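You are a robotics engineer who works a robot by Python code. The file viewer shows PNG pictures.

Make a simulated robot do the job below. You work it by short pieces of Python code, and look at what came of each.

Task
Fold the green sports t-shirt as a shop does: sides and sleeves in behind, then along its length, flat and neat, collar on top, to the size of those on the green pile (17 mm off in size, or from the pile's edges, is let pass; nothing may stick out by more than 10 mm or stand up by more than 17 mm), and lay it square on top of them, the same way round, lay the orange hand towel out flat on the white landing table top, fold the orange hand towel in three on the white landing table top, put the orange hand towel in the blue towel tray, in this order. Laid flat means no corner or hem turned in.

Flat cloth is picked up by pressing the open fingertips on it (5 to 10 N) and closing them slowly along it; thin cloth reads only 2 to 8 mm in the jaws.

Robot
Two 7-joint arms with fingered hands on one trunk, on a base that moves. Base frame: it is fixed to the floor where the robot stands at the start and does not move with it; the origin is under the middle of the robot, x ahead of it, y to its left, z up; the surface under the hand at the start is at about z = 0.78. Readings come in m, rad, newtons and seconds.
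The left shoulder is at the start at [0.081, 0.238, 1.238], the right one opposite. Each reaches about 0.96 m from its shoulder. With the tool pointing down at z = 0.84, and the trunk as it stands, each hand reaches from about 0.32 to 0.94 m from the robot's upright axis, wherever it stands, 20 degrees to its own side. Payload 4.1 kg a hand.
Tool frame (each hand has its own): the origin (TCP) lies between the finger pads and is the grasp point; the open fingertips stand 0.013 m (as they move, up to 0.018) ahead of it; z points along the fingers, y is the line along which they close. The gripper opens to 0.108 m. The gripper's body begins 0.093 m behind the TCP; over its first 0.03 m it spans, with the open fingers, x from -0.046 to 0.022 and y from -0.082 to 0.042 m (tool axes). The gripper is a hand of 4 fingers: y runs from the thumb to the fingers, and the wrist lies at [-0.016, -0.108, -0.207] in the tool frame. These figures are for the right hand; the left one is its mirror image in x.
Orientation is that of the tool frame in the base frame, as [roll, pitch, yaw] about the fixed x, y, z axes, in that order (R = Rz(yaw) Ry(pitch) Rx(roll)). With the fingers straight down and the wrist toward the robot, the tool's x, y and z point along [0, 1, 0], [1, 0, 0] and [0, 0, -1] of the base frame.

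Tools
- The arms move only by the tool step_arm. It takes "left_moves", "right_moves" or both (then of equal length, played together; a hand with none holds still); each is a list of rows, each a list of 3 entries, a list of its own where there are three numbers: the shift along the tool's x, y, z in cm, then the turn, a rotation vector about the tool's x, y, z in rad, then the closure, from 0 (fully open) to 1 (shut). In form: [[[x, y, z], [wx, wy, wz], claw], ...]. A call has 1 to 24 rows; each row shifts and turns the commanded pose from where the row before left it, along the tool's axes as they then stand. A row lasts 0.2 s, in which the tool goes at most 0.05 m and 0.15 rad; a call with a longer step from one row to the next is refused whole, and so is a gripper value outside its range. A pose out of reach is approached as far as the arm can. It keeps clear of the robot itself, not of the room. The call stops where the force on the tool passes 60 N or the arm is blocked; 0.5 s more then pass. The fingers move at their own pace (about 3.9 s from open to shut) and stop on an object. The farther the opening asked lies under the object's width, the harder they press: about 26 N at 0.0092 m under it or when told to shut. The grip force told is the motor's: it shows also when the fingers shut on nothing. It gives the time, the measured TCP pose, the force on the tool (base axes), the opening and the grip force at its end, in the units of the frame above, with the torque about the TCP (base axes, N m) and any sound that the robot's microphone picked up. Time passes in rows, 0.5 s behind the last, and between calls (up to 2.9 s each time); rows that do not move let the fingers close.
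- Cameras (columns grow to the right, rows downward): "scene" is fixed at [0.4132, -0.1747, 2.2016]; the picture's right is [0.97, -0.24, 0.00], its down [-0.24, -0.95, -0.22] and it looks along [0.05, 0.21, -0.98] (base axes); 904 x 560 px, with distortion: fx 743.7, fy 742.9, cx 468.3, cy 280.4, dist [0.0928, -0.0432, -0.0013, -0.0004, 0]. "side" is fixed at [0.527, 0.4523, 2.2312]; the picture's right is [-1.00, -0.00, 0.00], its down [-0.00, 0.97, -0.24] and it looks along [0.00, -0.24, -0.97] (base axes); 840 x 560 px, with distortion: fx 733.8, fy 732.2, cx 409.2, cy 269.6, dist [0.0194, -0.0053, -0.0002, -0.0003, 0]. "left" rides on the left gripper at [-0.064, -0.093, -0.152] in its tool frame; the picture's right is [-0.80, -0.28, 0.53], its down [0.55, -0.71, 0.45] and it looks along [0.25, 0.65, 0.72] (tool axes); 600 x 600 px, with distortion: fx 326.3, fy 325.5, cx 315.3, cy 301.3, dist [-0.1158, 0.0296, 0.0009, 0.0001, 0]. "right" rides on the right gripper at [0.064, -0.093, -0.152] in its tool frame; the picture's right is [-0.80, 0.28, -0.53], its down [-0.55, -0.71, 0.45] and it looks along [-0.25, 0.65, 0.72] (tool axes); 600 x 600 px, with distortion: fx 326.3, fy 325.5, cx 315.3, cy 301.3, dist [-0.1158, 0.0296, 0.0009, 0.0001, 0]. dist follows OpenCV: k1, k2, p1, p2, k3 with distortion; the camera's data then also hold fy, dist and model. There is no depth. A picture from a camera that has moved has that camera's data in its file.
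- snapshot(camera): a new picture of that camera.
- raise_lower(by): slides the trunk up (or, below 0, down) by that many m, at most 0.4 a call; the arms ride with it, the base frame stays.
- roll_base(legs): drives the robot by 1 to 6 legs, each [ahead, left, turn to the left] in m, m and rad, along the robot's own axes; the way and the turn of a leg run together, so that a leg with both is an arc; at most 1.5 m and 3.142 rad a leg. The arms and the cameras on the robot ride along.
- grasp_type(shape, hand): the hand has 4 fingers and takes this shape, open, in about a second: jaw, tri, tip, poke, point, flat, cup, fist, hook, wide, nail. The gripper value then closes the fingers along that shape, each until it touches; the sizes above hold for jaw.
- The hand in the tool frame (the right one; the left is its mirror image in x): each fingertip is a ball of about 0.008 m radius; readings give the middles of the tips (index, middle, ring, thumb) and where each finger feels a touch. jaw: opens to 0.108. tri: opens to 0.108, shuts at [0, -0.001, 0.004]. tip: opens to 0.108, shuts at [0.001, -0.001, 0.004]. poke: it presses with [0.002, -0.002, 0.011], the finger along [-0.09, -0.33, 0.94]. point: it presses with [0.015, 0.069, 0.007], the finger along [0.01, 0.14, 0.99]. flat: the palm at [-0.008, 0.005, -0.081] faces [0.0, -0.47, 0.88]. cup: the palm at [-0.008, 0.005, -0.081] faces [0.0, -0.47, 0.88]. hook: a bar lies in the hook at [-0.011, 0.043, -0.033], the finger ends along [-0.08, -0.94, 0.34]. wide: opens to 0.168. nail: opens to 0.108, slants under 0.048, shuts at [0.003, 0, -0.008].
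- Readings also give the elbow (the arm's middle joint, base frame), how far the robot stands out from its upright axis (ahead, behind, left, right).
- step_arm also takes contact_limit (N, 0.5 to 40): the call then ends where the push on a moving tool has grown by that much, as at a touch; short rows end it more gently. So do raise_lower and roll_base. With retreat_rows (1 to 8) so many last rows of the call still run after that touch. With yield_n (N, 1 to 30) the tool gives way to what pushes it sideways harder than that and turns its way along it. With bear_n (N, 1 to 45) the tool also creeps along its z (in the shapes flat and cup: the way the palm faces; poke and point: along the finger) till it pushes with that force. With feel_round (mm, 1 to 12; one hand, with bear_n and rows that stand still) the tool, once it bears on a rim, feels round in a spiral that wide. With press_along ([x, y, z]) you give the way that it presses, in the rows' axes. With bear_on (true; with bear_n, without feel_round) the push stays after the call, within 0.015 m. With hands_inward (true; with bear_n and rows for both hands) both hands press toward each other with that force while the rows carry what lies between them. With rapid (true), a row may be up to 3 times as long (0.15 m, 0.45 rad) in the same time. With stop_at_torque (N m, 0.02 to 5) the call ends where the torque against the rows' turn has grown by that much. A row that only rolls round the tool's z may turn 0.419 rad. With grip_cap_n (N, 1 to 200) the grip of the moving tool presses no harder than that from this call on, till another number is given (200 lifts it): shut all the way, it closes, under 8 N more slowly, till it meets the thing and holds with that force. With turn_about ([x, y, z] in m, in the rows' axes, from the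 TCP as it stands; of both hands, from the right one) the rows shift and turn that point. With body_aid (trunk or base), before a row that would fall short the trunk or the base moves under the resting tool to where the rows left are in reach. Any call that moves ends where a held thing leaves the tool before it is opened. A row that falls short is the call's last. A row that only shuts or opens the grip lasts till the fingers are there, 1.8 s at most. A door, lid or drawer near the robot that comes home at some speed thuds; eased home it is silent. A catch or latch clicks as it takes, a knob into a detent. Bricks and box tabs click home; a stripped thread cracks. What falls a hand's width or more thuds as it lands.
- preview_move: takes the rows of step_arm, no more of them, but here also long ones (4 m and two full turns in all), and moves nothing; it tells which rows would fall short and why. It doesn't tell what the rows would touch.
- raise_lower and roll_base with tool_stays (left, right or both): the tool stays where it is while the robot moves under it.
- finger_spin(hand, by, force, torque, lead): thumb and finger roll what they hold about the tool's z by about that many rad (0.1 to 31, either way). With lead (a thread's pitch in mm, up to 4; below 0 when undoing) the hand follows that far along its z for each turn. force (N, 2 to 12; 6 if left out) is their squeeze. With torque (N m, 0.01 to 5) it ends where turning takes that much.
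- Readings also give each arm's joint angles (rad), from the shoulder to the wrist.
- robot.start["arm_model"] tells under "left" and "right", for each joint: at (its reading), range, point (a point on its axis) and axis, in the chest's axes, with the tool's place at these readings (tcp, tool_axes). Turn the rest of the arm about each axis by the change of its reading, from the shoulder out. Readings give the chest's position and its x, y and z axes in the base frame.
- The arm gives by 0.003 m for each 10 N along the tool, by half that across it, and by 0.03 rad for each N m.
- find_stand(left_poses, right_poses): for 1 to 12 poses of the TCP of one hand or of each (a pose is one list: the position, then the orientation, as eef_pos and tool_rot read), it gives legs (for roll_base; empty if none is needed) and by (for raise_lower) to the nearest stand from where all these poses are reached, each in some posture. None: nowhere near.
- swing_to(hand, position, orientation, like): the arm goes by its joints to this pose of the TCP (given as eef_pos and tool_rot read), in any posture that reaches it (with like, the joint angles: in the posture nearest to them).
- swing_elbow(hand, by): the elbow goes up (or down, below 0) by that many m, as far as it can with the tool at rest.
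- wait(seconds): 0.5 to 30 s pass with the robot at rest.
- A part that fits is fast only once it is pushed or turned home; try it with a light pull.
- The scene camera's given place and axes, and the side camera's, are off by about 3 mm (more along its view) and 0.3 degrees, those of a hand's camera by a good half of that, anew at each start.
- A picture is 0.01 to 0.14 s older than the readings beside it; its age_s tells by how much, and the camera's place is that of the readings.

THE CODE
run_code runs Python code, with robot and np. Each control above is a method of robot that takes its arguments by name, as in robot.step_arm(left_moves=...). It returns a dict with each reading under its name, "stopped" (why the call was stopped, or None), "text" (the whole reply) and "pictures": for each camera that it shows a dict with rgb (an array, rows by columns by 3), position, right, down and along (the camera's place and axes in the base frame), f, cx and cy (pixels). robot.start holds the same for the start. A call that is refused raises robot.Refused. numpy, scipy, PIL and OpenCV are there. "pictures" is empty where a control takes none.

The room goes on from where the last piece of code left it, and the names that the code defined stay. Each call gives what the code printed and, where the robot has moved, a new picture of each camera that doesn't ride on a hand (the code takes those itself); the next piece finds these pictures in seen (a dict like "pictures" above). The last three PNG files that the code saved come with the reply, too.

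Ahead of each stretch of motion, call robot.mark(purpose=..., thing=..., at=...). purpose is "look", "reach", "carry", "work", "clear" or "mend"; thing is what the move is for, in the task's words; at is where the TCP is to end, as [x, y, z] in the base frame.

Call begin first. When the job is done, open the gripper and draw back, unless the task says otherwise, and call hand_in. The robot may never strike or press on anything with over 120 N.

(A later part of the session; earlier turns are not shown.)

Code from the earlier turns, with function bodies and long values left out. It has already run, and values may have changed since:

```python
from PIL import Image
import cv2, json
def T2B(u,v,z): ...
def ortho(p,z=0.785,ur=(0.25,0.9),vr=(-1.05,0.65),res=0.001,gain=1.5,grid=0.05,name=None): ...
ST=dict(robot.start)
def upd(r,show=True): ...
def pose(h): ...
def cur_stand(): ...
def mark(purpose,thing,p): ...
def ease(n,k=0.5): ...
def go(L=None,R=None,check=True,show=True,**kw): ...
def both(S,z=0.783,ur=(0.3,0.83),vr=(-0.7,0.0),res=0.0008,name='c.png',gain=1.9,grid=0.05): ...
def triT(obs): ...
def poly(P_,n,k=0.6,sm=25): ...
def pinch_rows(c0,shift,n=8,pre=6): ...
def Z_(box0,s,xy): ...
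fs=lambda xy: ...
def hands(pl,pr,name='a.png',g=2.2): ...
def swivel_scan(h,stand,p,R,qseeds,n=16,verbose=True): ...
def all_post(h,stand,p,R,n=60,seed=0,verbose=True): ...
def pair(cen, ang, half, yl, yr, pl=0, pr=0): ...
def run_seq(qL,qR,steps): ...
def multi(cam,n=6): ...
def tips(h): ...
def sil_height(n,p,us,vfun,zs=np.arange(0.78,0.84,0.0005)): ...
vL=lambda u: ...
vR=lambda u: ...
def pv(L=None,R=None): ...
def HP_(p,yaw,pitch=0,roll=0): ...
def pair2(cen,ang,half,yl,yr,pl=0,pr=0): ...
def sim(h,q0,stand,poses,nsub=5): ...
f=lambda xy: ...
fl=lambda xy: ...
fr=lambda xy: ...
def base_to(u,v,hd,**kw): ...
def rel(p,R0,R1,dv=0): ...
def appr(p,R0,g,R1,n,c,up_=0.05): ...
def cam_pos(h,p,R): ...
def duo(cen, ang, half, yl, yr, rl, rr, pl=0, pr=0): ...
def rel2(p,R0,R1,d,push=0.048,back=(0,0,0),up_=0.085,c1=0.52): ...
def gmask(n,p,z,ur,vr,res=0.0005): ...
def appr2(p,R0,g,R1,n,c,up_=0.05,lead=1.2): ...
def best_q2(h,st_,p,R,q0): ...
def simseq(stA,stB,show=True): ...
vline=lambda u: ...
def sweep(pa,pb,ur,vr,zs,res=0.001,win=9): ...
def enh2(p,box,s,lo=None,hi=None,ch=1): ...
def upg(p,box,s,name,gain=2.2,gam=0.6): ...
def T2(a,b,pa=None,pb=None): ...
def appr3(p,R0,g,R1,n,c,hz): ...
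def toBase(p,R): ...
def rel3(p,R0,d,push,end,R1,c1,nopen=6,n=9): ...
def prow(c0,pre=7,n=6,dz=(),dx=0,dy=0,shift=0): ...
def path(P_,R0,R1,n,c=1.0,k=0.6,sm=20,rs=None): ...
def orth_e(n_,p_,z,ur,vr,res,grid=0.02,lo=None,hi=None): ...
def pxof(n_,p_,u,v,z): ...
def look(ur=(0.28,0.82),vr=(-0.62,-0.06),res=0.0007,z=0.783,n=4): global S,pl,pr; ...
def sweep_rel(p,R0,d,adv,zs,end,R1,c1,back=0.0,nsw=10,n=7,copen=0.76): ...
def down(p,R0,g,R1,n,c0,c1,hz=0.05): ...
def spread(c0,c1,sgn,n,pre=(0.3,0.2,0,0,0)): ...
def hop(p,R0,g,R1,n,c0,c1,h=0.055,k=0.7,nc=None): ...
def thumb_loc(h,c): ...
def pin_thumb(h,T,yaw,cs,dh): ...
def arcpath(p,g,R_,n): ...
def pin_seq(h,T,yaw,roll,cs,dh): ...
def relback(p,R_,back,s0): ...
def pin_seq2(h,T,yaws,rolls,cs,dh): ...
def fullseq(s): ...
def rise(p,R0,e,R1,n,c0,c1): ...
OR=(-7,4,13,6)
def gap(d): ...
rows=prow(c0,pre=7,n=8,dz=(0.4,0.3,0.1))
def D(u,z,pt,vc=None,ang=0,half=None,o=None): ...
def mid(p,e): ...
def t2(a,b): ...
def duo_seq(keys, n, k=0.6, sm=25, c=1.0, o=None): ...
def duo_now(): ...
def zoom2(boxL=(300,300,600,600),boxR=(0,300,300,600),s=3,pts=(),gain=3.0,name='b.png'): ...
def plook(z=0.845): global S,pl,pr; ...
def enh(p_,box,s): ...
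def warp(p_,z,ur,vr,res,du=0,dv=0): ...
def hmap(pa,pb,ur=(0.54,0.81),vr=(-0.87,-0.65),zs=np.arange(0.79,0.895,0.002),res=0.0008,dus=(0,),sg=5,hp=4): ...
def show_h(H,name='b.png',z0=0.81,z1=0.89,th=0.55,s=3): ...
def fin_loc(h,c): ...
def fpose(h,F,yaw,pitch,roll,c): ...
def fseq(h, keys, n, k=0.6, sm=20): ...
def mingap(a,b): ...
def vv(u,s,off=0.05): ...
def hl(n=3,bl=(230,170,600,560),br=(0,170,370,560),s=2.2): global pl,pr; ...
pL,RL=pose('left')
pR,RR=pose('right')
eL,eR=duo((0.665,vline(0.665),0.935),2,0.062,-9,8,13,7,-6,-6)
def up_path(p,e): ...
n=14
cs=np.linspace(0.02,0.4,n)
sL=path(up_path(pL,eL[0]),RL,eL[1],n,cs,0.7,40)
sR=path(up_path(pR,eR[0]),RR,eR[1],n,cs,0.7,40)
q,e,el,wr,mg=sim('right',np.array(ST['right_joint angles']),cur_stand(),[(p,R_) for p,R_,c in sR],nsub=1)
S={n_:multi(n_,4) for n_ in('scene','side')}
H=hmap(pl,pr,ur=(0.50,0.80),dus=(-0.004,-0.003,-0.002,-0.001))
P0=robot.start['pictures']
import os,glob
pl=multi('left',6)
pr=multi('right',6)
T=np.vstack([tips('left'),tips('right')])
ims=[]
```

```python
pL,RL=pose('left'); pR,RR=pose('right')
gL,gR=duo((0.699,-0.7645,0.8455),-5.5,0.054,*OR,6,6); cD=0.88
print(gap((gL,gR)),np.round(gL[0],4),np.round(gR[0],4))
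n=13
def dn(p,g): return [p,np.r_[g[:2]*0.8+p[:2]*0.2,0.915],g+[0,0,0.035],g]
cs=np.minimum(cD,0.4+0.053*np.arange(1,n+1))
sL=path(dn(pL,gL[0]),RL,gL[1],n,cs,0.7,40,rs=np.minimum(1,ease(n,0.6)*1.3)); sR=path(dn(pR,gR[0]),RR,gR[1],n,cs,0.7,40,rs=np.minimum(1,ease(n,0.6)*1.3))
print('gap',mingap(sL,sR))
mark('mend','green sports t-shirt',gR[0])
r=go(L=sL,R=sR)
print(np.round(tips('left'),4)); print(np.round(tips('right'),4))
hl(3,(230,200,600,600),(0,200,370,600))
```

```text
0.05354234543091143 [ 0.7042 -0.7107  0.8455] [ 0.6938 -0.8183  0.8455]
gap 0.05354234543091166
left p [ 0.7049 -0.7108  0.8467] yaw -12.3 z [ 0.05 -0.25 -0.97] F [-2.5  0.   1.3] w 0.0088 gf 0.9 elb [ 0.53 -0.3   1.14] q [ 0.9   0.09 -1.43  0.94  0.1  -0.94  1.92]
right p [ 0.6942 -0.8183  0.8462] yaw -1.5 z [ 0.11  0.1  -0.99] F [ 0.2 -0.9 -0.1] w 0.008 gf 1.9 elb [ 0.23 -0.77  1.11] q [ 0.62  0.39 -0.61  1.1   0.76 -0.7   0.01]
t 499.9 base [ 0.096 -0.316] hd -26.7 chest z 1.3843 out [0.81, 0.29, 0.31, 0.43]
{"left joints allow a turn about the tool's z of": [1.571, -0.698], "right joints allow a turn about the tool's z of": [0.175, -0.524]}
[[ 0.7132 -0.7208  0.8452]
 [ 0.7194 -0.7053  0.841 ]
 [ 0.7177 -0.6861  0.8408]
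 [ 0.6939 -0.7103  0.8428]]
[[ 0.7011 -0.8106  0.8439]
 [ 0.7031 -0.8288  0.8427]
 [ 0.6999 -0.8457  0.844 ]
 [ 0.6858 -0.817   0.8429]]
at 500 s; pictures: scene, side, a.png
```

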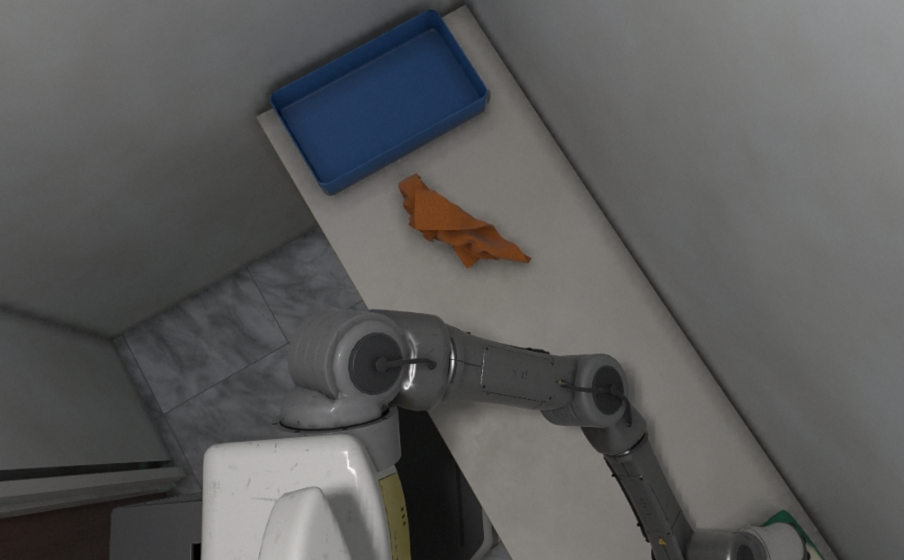

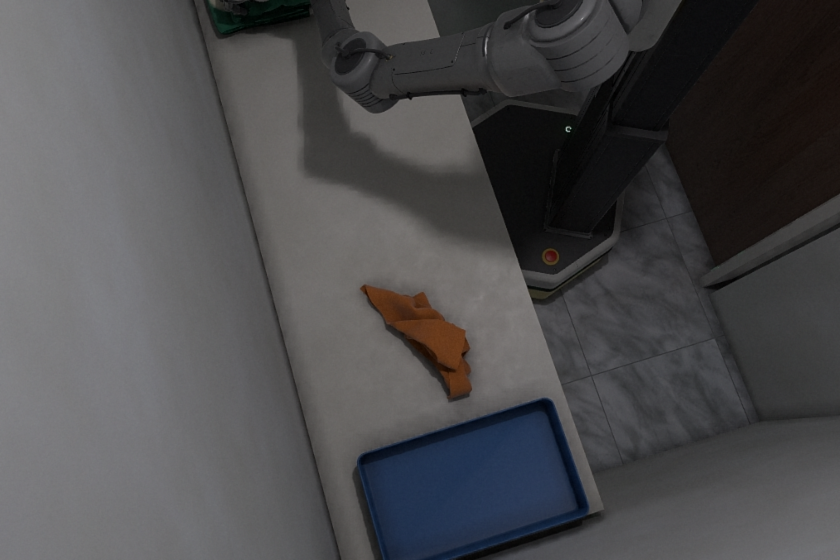

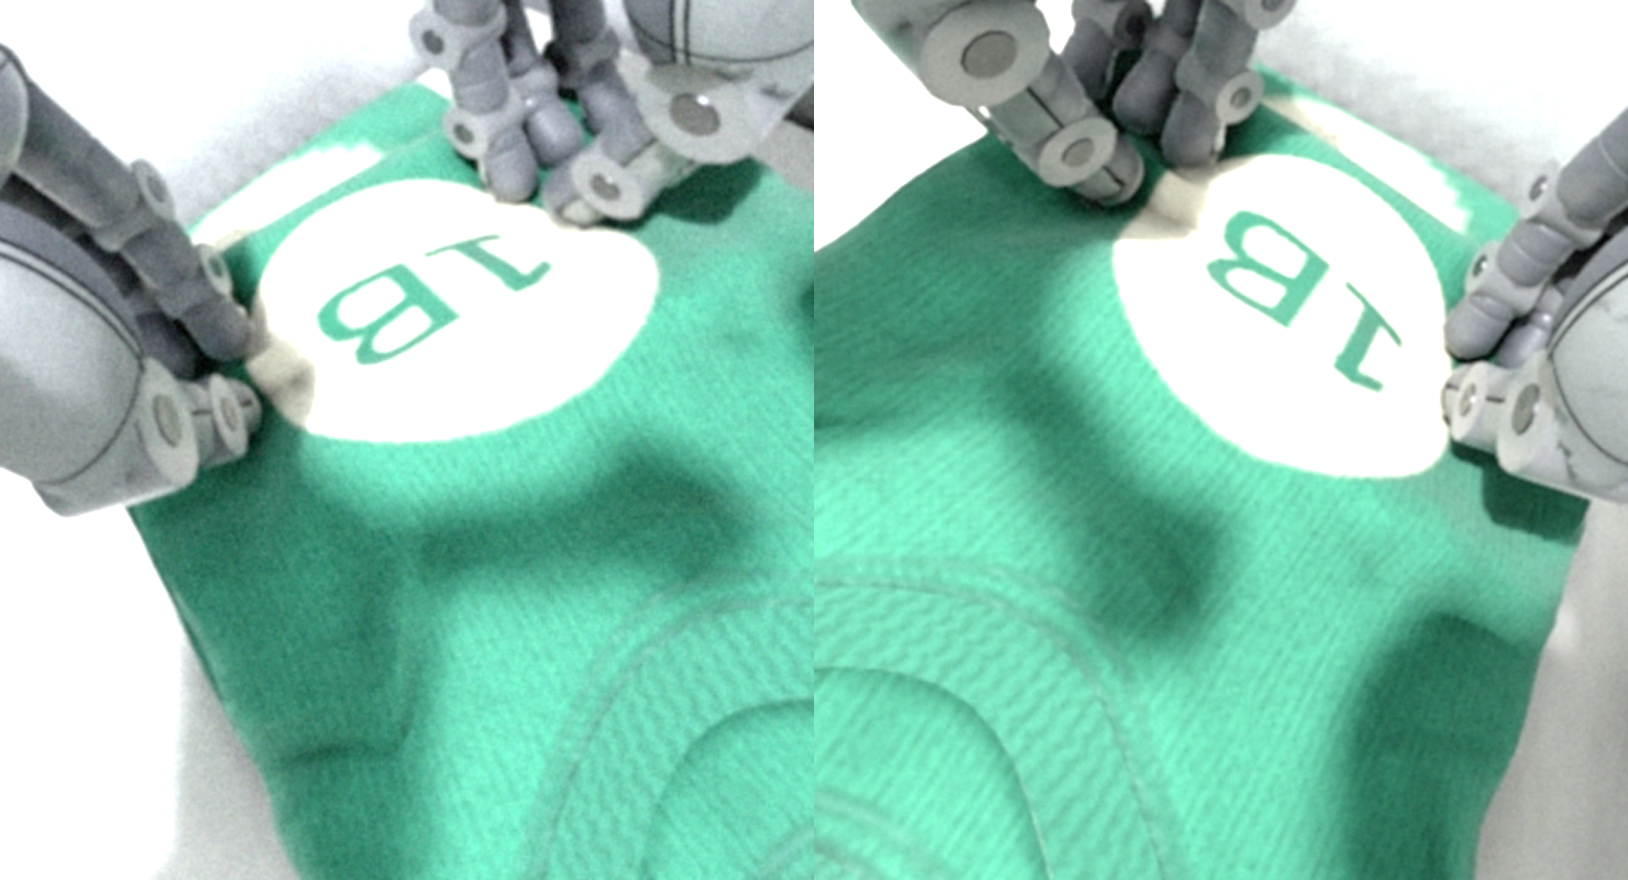

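```python
def pview(z=0.842,hm=False,ur=(0.51,0.82)):
    global S,pl,pr,H
    pl=multi('left',3); pr=multi('right',3); S={n_:multi(n_,3) for n_ in('scene','side')}
    Image.fromarray(np.hstack([orth_e(n_,p_,z,ur,(-0.87,-0.63),0.0005,grid=0.02) for n_,p_ in(('scene',S['scene']),('side',S['side']),('left',pl),('right',pr))])).save('c.png')
    if hm: H=hmap(pl,pr,ur=(0.52,0.81),dus=(-0.0035,)); show_h(H)
pview(); Image.open('c.png').save('d.png')
cn,hf=duo_now()
sL,sR=duo_seq([(*cn,6,0.054),(0.706,-0.763,0.8440,-4.5,6,0.054),(0.731,-0.7585,0.8440,-1,6,0.054)],8,0.6,20,c=cD)
mark('mend','green sports t-shirt',sR[-1][0])
r=go(L=sL,R=sR)
pview()
```

```text
left p [ 0.7308 -0.7054  0.8443] yaw -8.1 z [ 0.07 -0.24 -0.97] F [-4.6 -0.5  2.6] w 0.0073 gf 0.4 elb [ 0.52 -0.32  1.15] q [ 0.91  0.06 -1.4   0.83  0.12 -0.93  1.93]
right p [ 0.7302 -0.8135  0.845 ] yaw 2.8 z [ 0.1   0.11 -0.99] F [-1.9 -0.8  1.1] w 0.0035 gf 0.1 elb [ 0.29 -0.75  1.14] q [ 0.76  0.34 -0.64  0.86  0.98 -0.65 -0.22]
t 502.3 base [ 0.096 -0.316] hd -26.7 chest z 1.3843 out [0.84, 0.29, 0.31, 0.39]
{"left joints allow a turn about the tool's z of": [1.396, -0.524], "right joints allow a turn about the tool's z of": [0.175, -0.175]}
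at 503 s; pictures: scene, side, d.png, c.png
```

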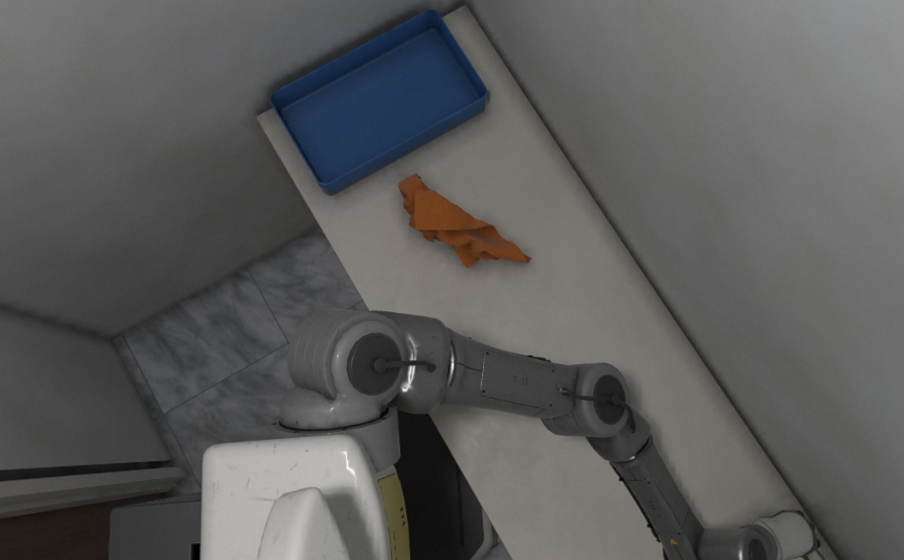

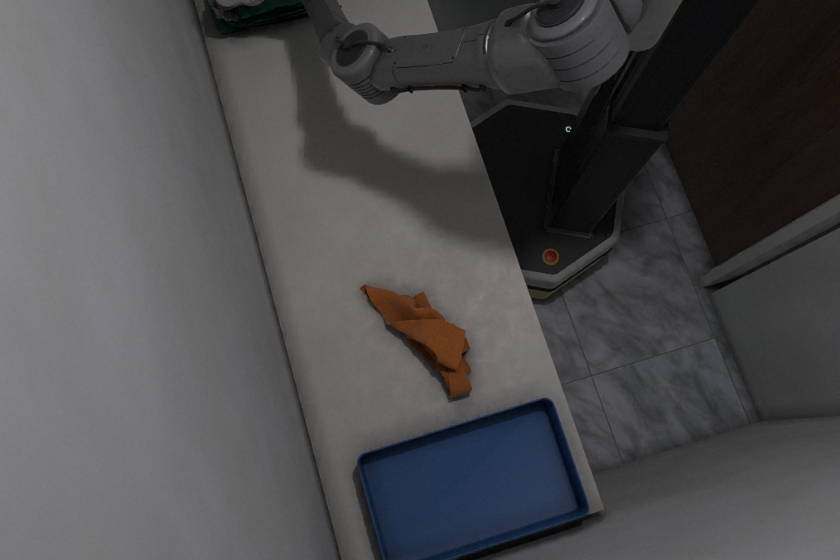

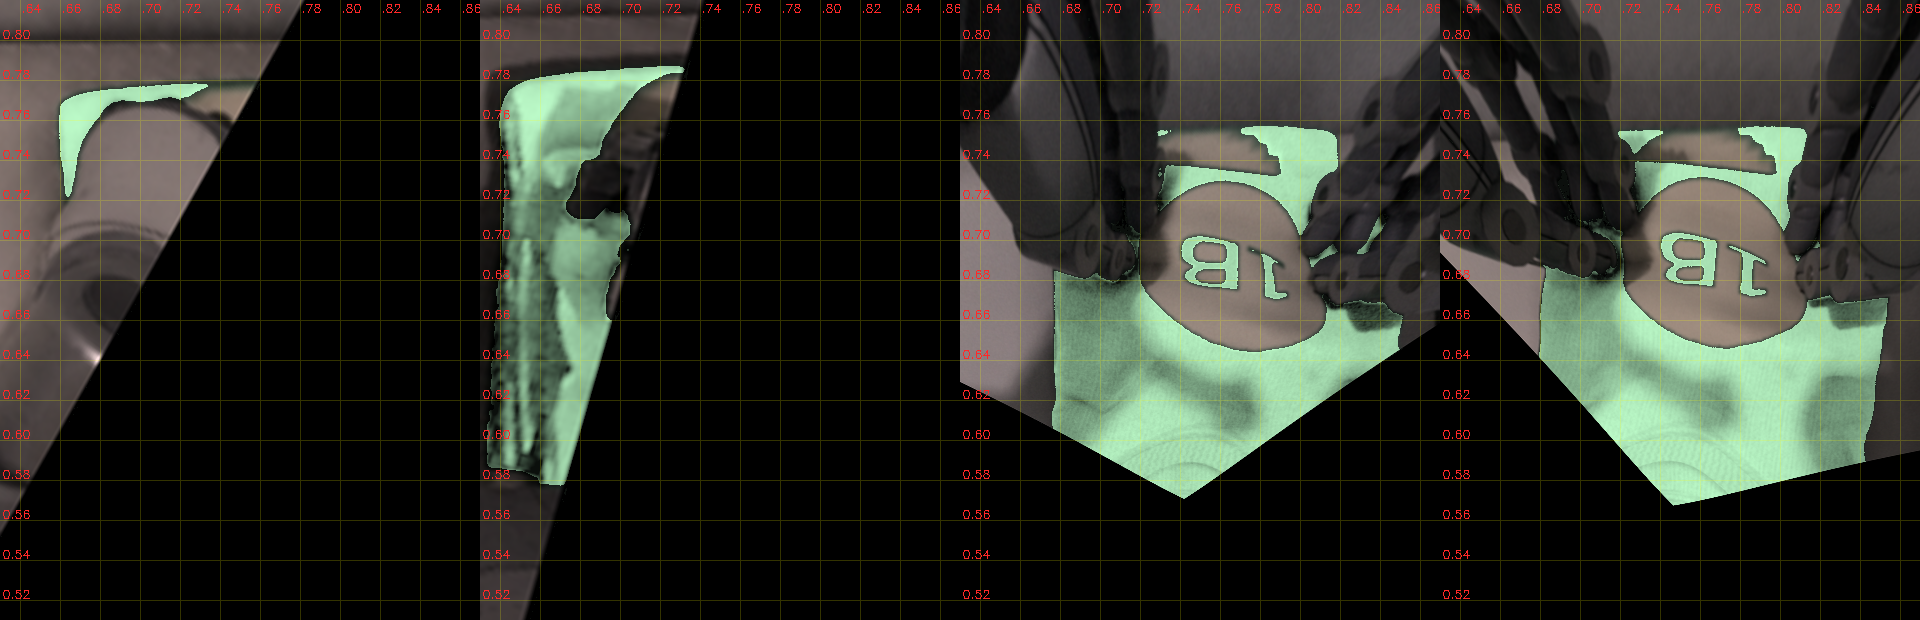

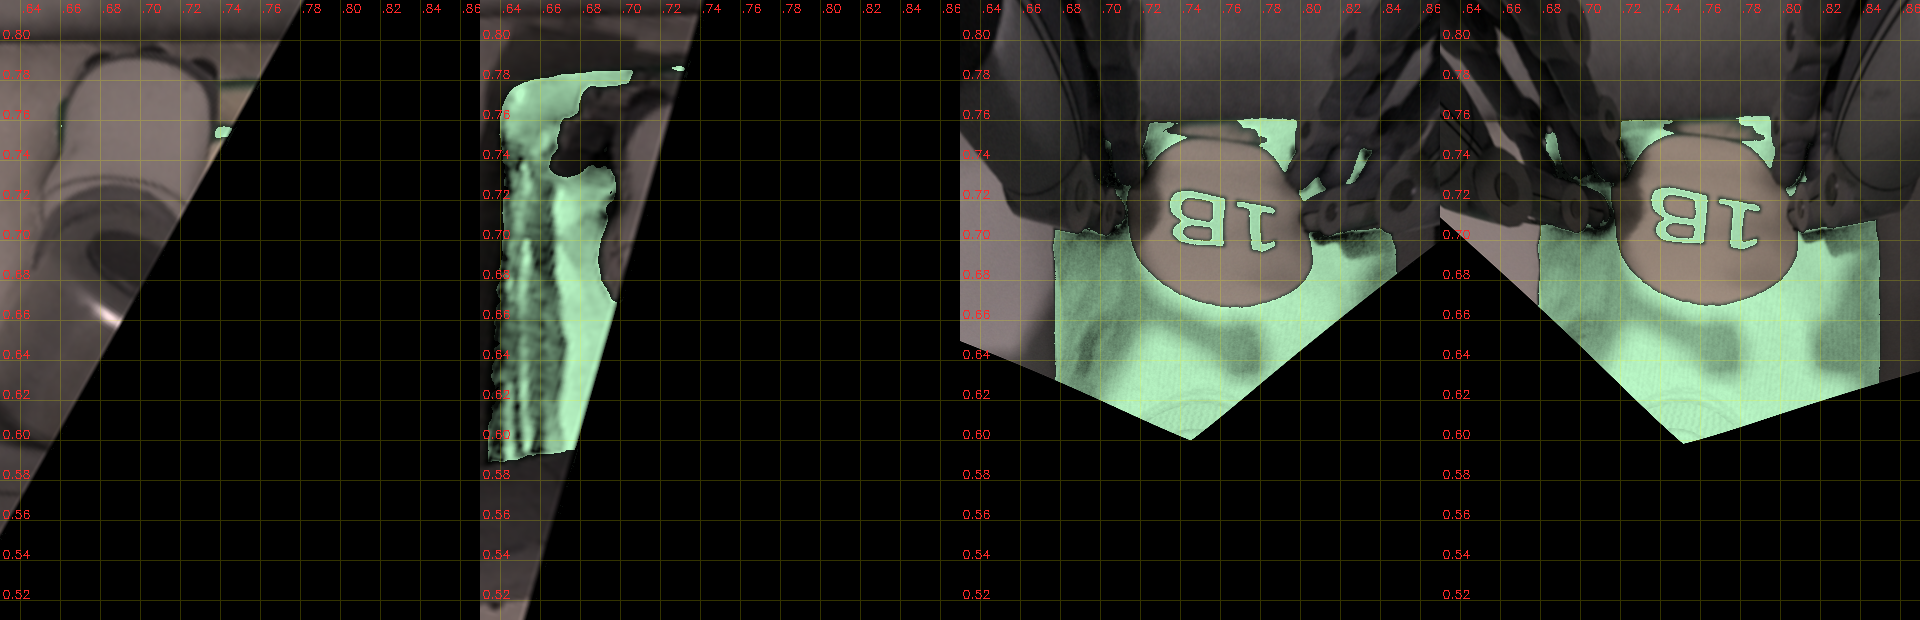

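```python
cn,hf=duo_now(); print(cn)
cO=0.66
keys=[(*cn,6,0.054),(0.731,-0.7585,0.866,-1,3,0.054),(0.741,-0.7575,0.874,0,-3,0.054)]
sL,sR=duo_seq(keys,8,0.6,40)
cs=[0.88,0.86,0.81,0.76,0.71,cO,cO,cO]
sL=[(p,R_,c) for (p,R_,_),c in zip(sL,cs)]; sR=[(p,R_,c) for (p,R_,_),c in zip(sR,cs)]
mark('mend','green sports t-shirt',sR[-1][0])
r=go(L=sL,R=sR)
print(np.round(tips('left'),4)); print(np.round(tips('right'),4))
pview(0.838)
a=upg(S['side'],(180,0,340,60),10,'d.png',gain=2.8,gam=0.6)
hl(3,(230,200,600,600),(0,200,370,600))
```

```text
[ 0.73052889 -0.75945577  0.84465    -0.32707844]
left p [ 0.742  -0.7032  0.8727] yaw -7.1 z [-0.08 -0.21 -0.97] F [-4.3 -1.8 -1.6] w 0.0367 gf 0.2 elb [ 0.54 -0.32  1.17] q [ 0.98  0.11 -1.33  0.91  0.39 -0.98  1.76]
right p [ 0.7417 -0.8113  0.8733] yaw 3.7 z [-0.06  0.09 -0.99] F [ 1.1 -0.5 -1.6] w 0.036 gf 0.1 elb [ 0.33 -0.75  1.18] q [ 0.89  0.31 -0.68  0.77  0.98 -0.82 -0.17]
t 505.8 base [ 0.096 -0.316] hd -26.7 chest z 1.3847 out [0.87, 0.29, 0.31, 0.37]
{"left joints allow a turn about the tool's z of": [1.396, -0.524], "right joints allow a turn about the tool's z of": [0.175, -0.175]}
[[ 0.767  -0.7157  0.8693]
 [ 0.7681 -0.6974  0.865 ]
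 [ 0.7719 -0.6797  0.8643]
 [ 0.7163 -0.6994  0.8708]]
[[ 0.7667 -0.8021  0.8685]
 [ 0.7676 -0.8179  0.8668]
 [ 0.7703 -0.8367  0.8693]
 [ 0.7146 -0.8154  0.8721]]
at 506 s; pictures: scene, side, c.png, d.png, a.png
```

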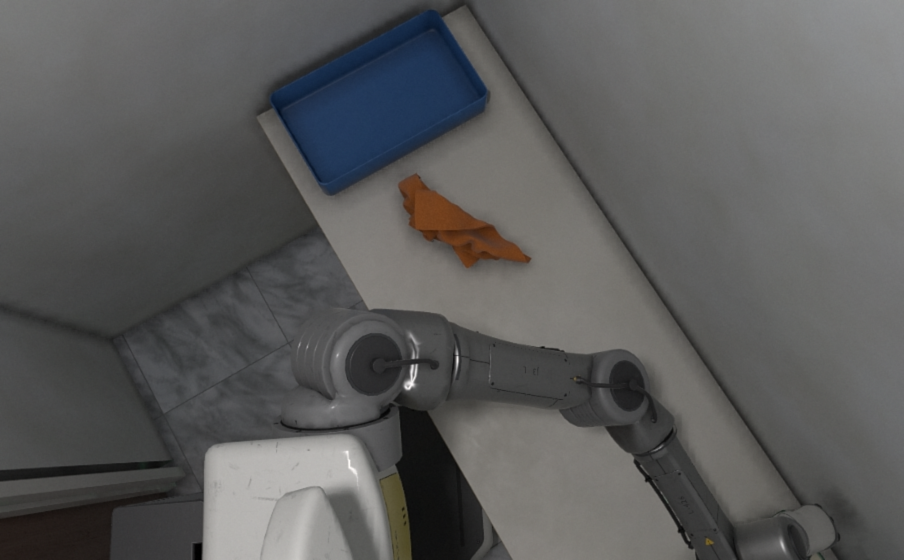

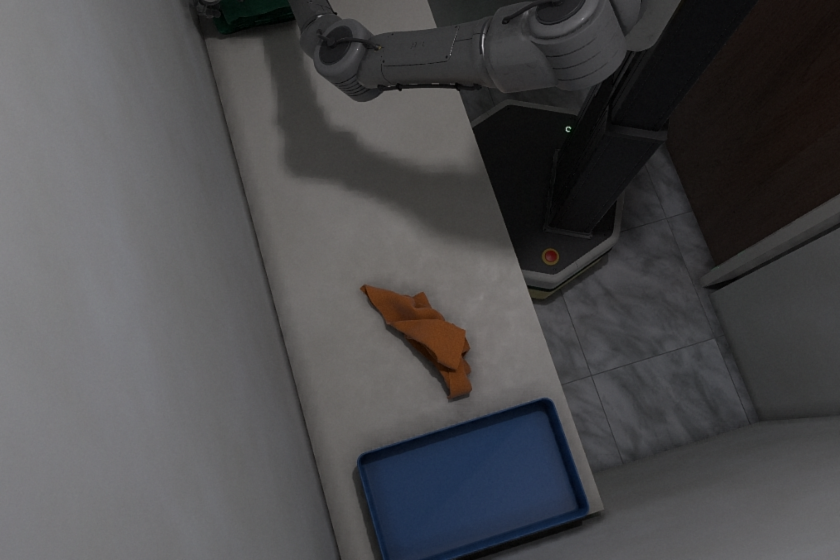

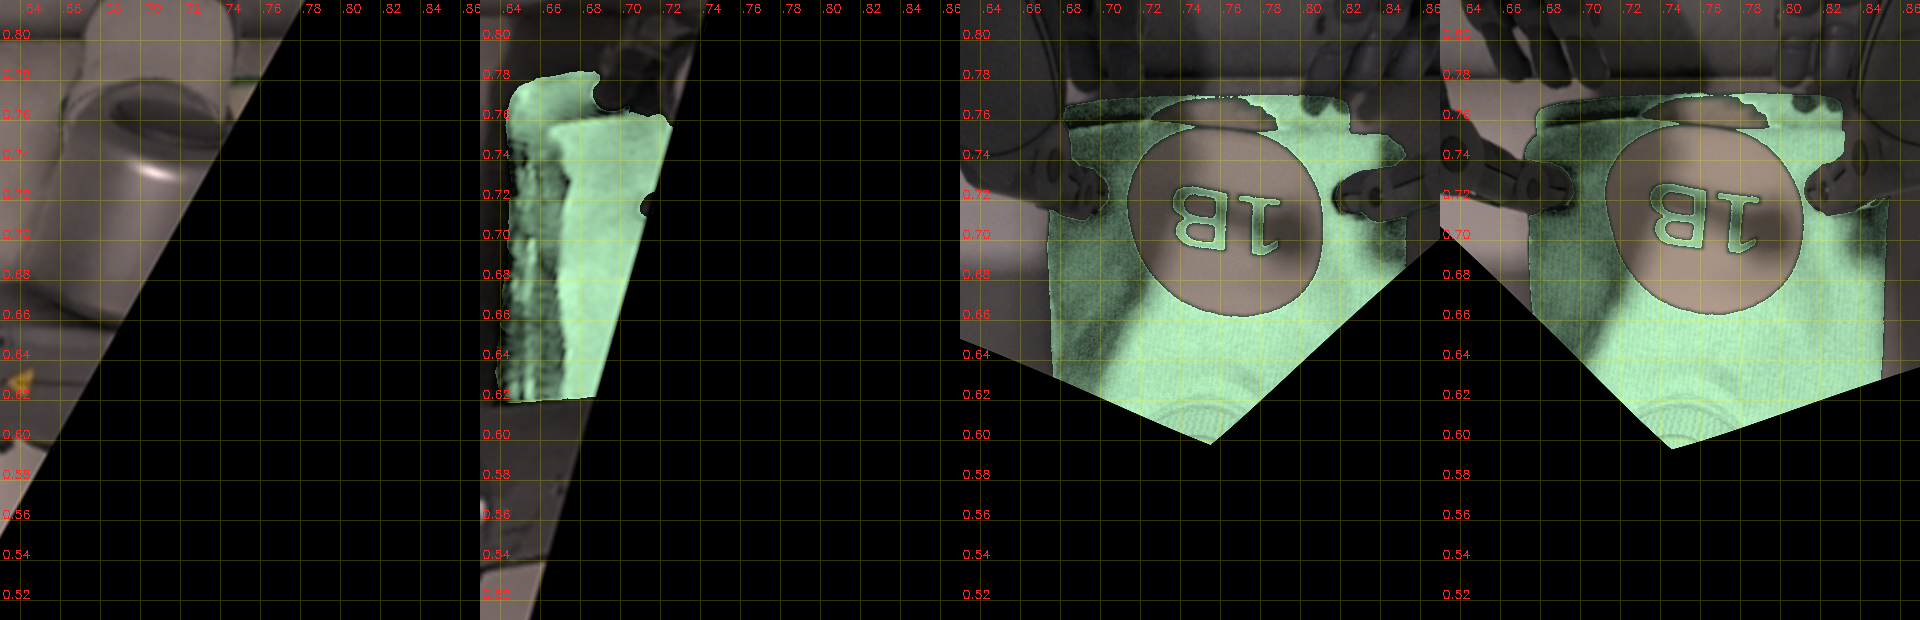

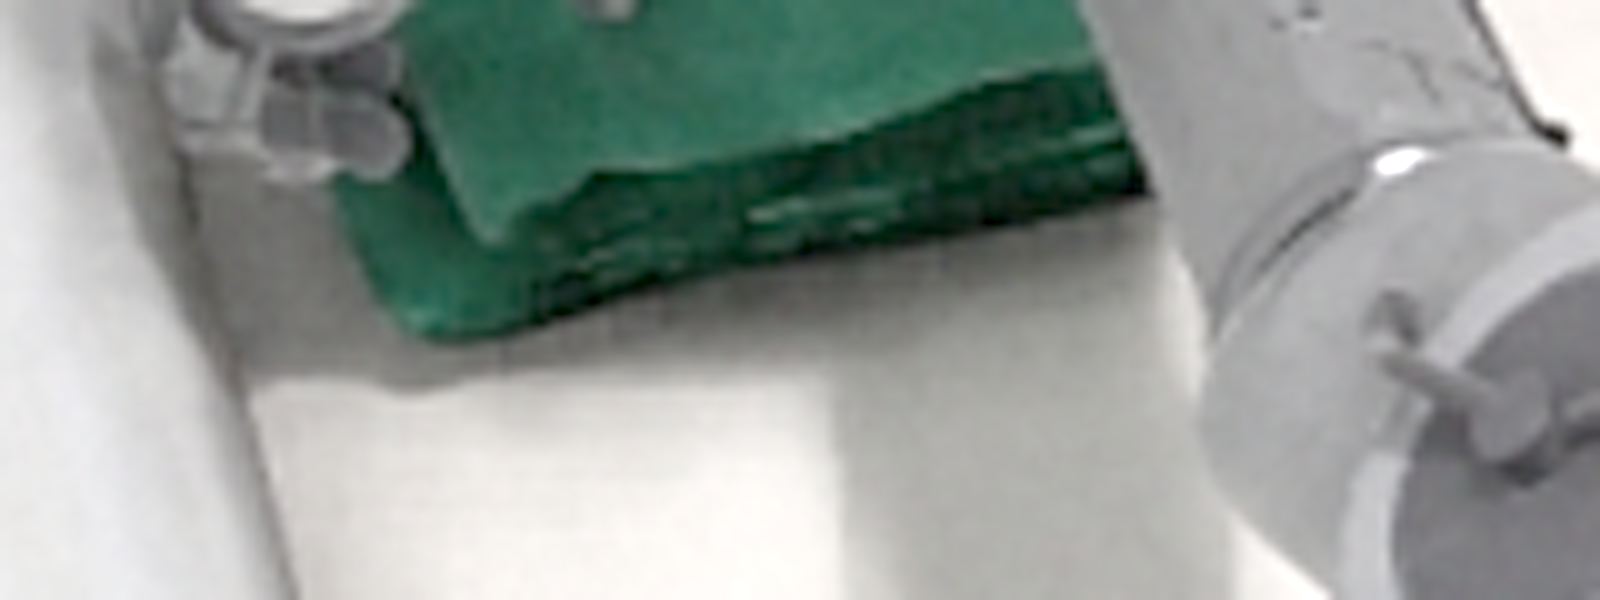

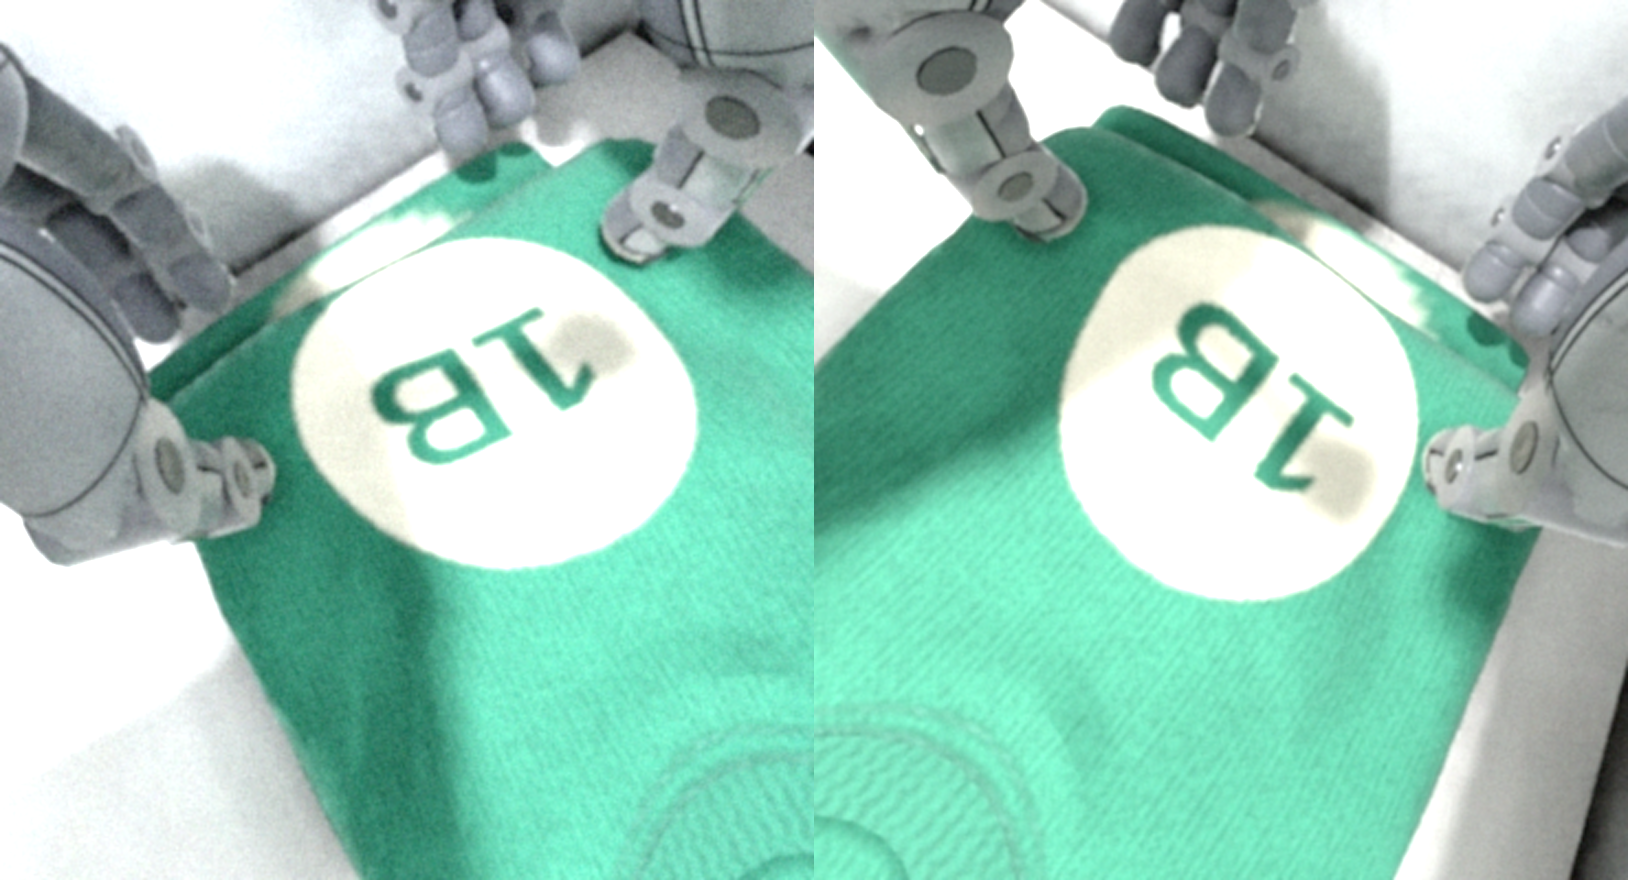

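```python
cn,hf=duo_now()
sL,sR=duo_seq([(*cn,-3,0.054),(0.7425,-0.7575,0.855,-0.5,-5,0.054),(0.7425,-0.7575,0.842,-0.5,-5,0.054)],6,0.6,20,c=cO)
mark('mend','green sports t-shirt',sR[-1][0])
r=go(L=sL,R=sR,show=False)
rows=spread(cO,0.87,+1,6,pre=(0.25,0.15,0,0,0))
r=upd(robot.step_arm(left_moves=rows,right_moves=rows,bear_n=3.5))
print(np.round(tips('left'),4)); print(np.round(tips('right'),4))
pview(0.84)
a=upg(S['side'],(180,0,340,60),10,'d.png',gain=2.8,gam=0.6)
hl(3,(230,200,600,600),(0,200,370,600))
```

```text
PREVIEW: right hand would fall short: row 6 (row 6: the arm is stretched; short by 0.004 m and 0.0 rad; the last pose is in reach with the trunk moved by -0.15 m; with body_aid the robot looks for a place from which the rows are in reach)
left fingertips at the last pose, as now bent (base frame): [[0.94, -0.466, 0.838], [0.936, -0.449, 0.834], [0.934, -0.43, 0.833], [0.887, -0.465, 0.841]]
right fingertips at the last pose, as now bent (base frame): [[0.963, -0.549, 0.837], [0.969, -0.565, 0.835], [0.976, -0.581, 0.837], [0.917, -0.576, 0.841]]
Traceback (most recent call last):
  File "code228", line 5, in <module>
    r=go(L=sL,R=sR,show=False)
  File "code11", line 22, in go
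    if not t.startswith('every row is in reach'): print('PREVIEW:',t); raise RuntimeError('not in reach')
                                                                       ^^^^^^^^^^^^^^^^^^^^^^^^^^^^^^^^^^
RuntimeError: not in reach
at 506 s; pictures: scene, side
```

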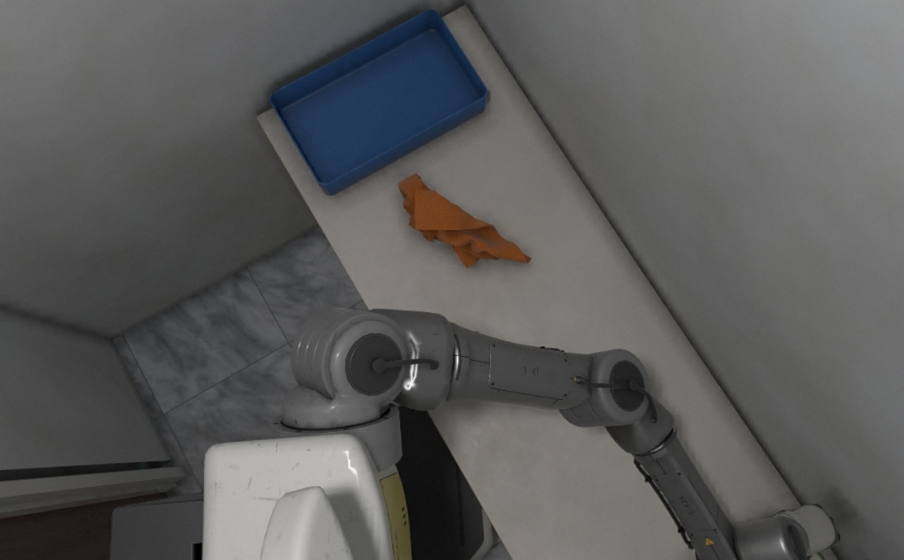

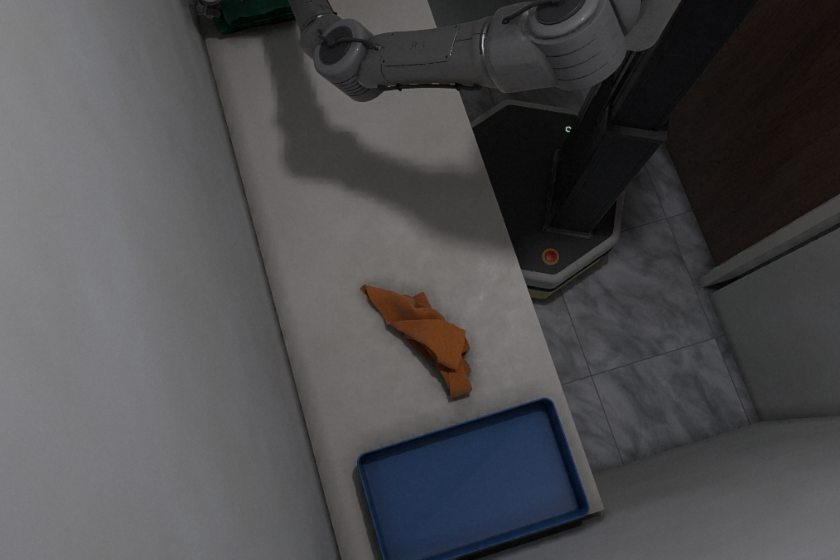

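```python
mark('mend','green sports t-shirt',(0.743,-0.8115,0.84))
r=upd(robot.raise_lower(by=-0.024),False)
cn,hf=duo_now(); print(cn)
sL,sR=duo_seq([(*cn,-3,0.054),(0.7425,-0.7575,0.842,-0.5,-4.5,0.054)],3,0.6,0,c=cO)
r=go(L=sL,R=sR,show=False)
print(np.round(tips('left'),4)); print(np.round(tips('right'),4))
rows=spread(cO,0.87,+1,6,pre=(0.25,0.15,0,0,0))
r=upd(robot.step_arm(left_moves=rows,right_moves=rows,bear_n=3.5))
print(np.round(tips('left'),4)); print(np.round(tips('right'),4))
pview(0.84)
a=upg(S['side'],(180,0,340,60),10,'d.png',gain=2.8,gam=0.6)
hl(3,(230,200,600,600),(0,200,370,600))
```

```text
[ 0.74135721 -0.75673594  0.84945    -0.57520713]
[[ 0.7676 -0.7168  0.8372]
 [ 0.7685 -0.6985  0.8327]
 [ 0.7723 -0.6808  0.8319]
 [ 0.7155 -0.6997  0.8402]]
[[ 0.7669 -0.8021  0.8362]
 [ 0.7678 -0.8178  0.8343]
 [ 0.7706 -0.8367  0.8367]
 [ 0.716  -0.8153  0.842 ]]
left p [ 0.7319 -0.7033  0.8392] yaw -7.1 z [-0.1  -0.22 -0.97] F [0.1 1.1 5.1] w 0.015 gf 6.7 elb [ 0.54 -0.32  1.14] q [ 0.96  0.1  -1.32  0.9   0.4  -0.97  1.76]
right p [ 0.7316 -0.8111  0.841 ] yaw 3.8 z [-0.08  0.1  -0.99] F [2.6 0.8 2.8] w 0.0136 gf 5.4 elb [ 0.32 -0.75  1.15] q [ 0.88  0.31 -0.7   0.77  0.99 -0.84 -0.16]
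t 511.4 base [ 0.096 -0.316] hd -26.7 chest z 1.3611 out [0.86, 0.29, 0.31, 0.37]
{"left joints allow a turn about the tool's z of": [1.047, -0.524], "right joints allow a turn about the tool's z of": [0.175, -0.175]}
[[ 0.7435 -0.7139  0.8368]
 [ 0.7474 -0.6966  0.8333]
 [ 0.7462 -0.6778  0.8313]
 [ 0.725  -0.7048  0.8405]]
[[ 0.7443 -0.8019  0.8367]
 [ 0.746  -0.8194  0.8345]
 [ 0.7445 -0.8372  0.8376]
 [ 0.7248 -0.8106  0.8407]]
at 514 s; pictures: scene, side, c.png, d.png, a.png
```

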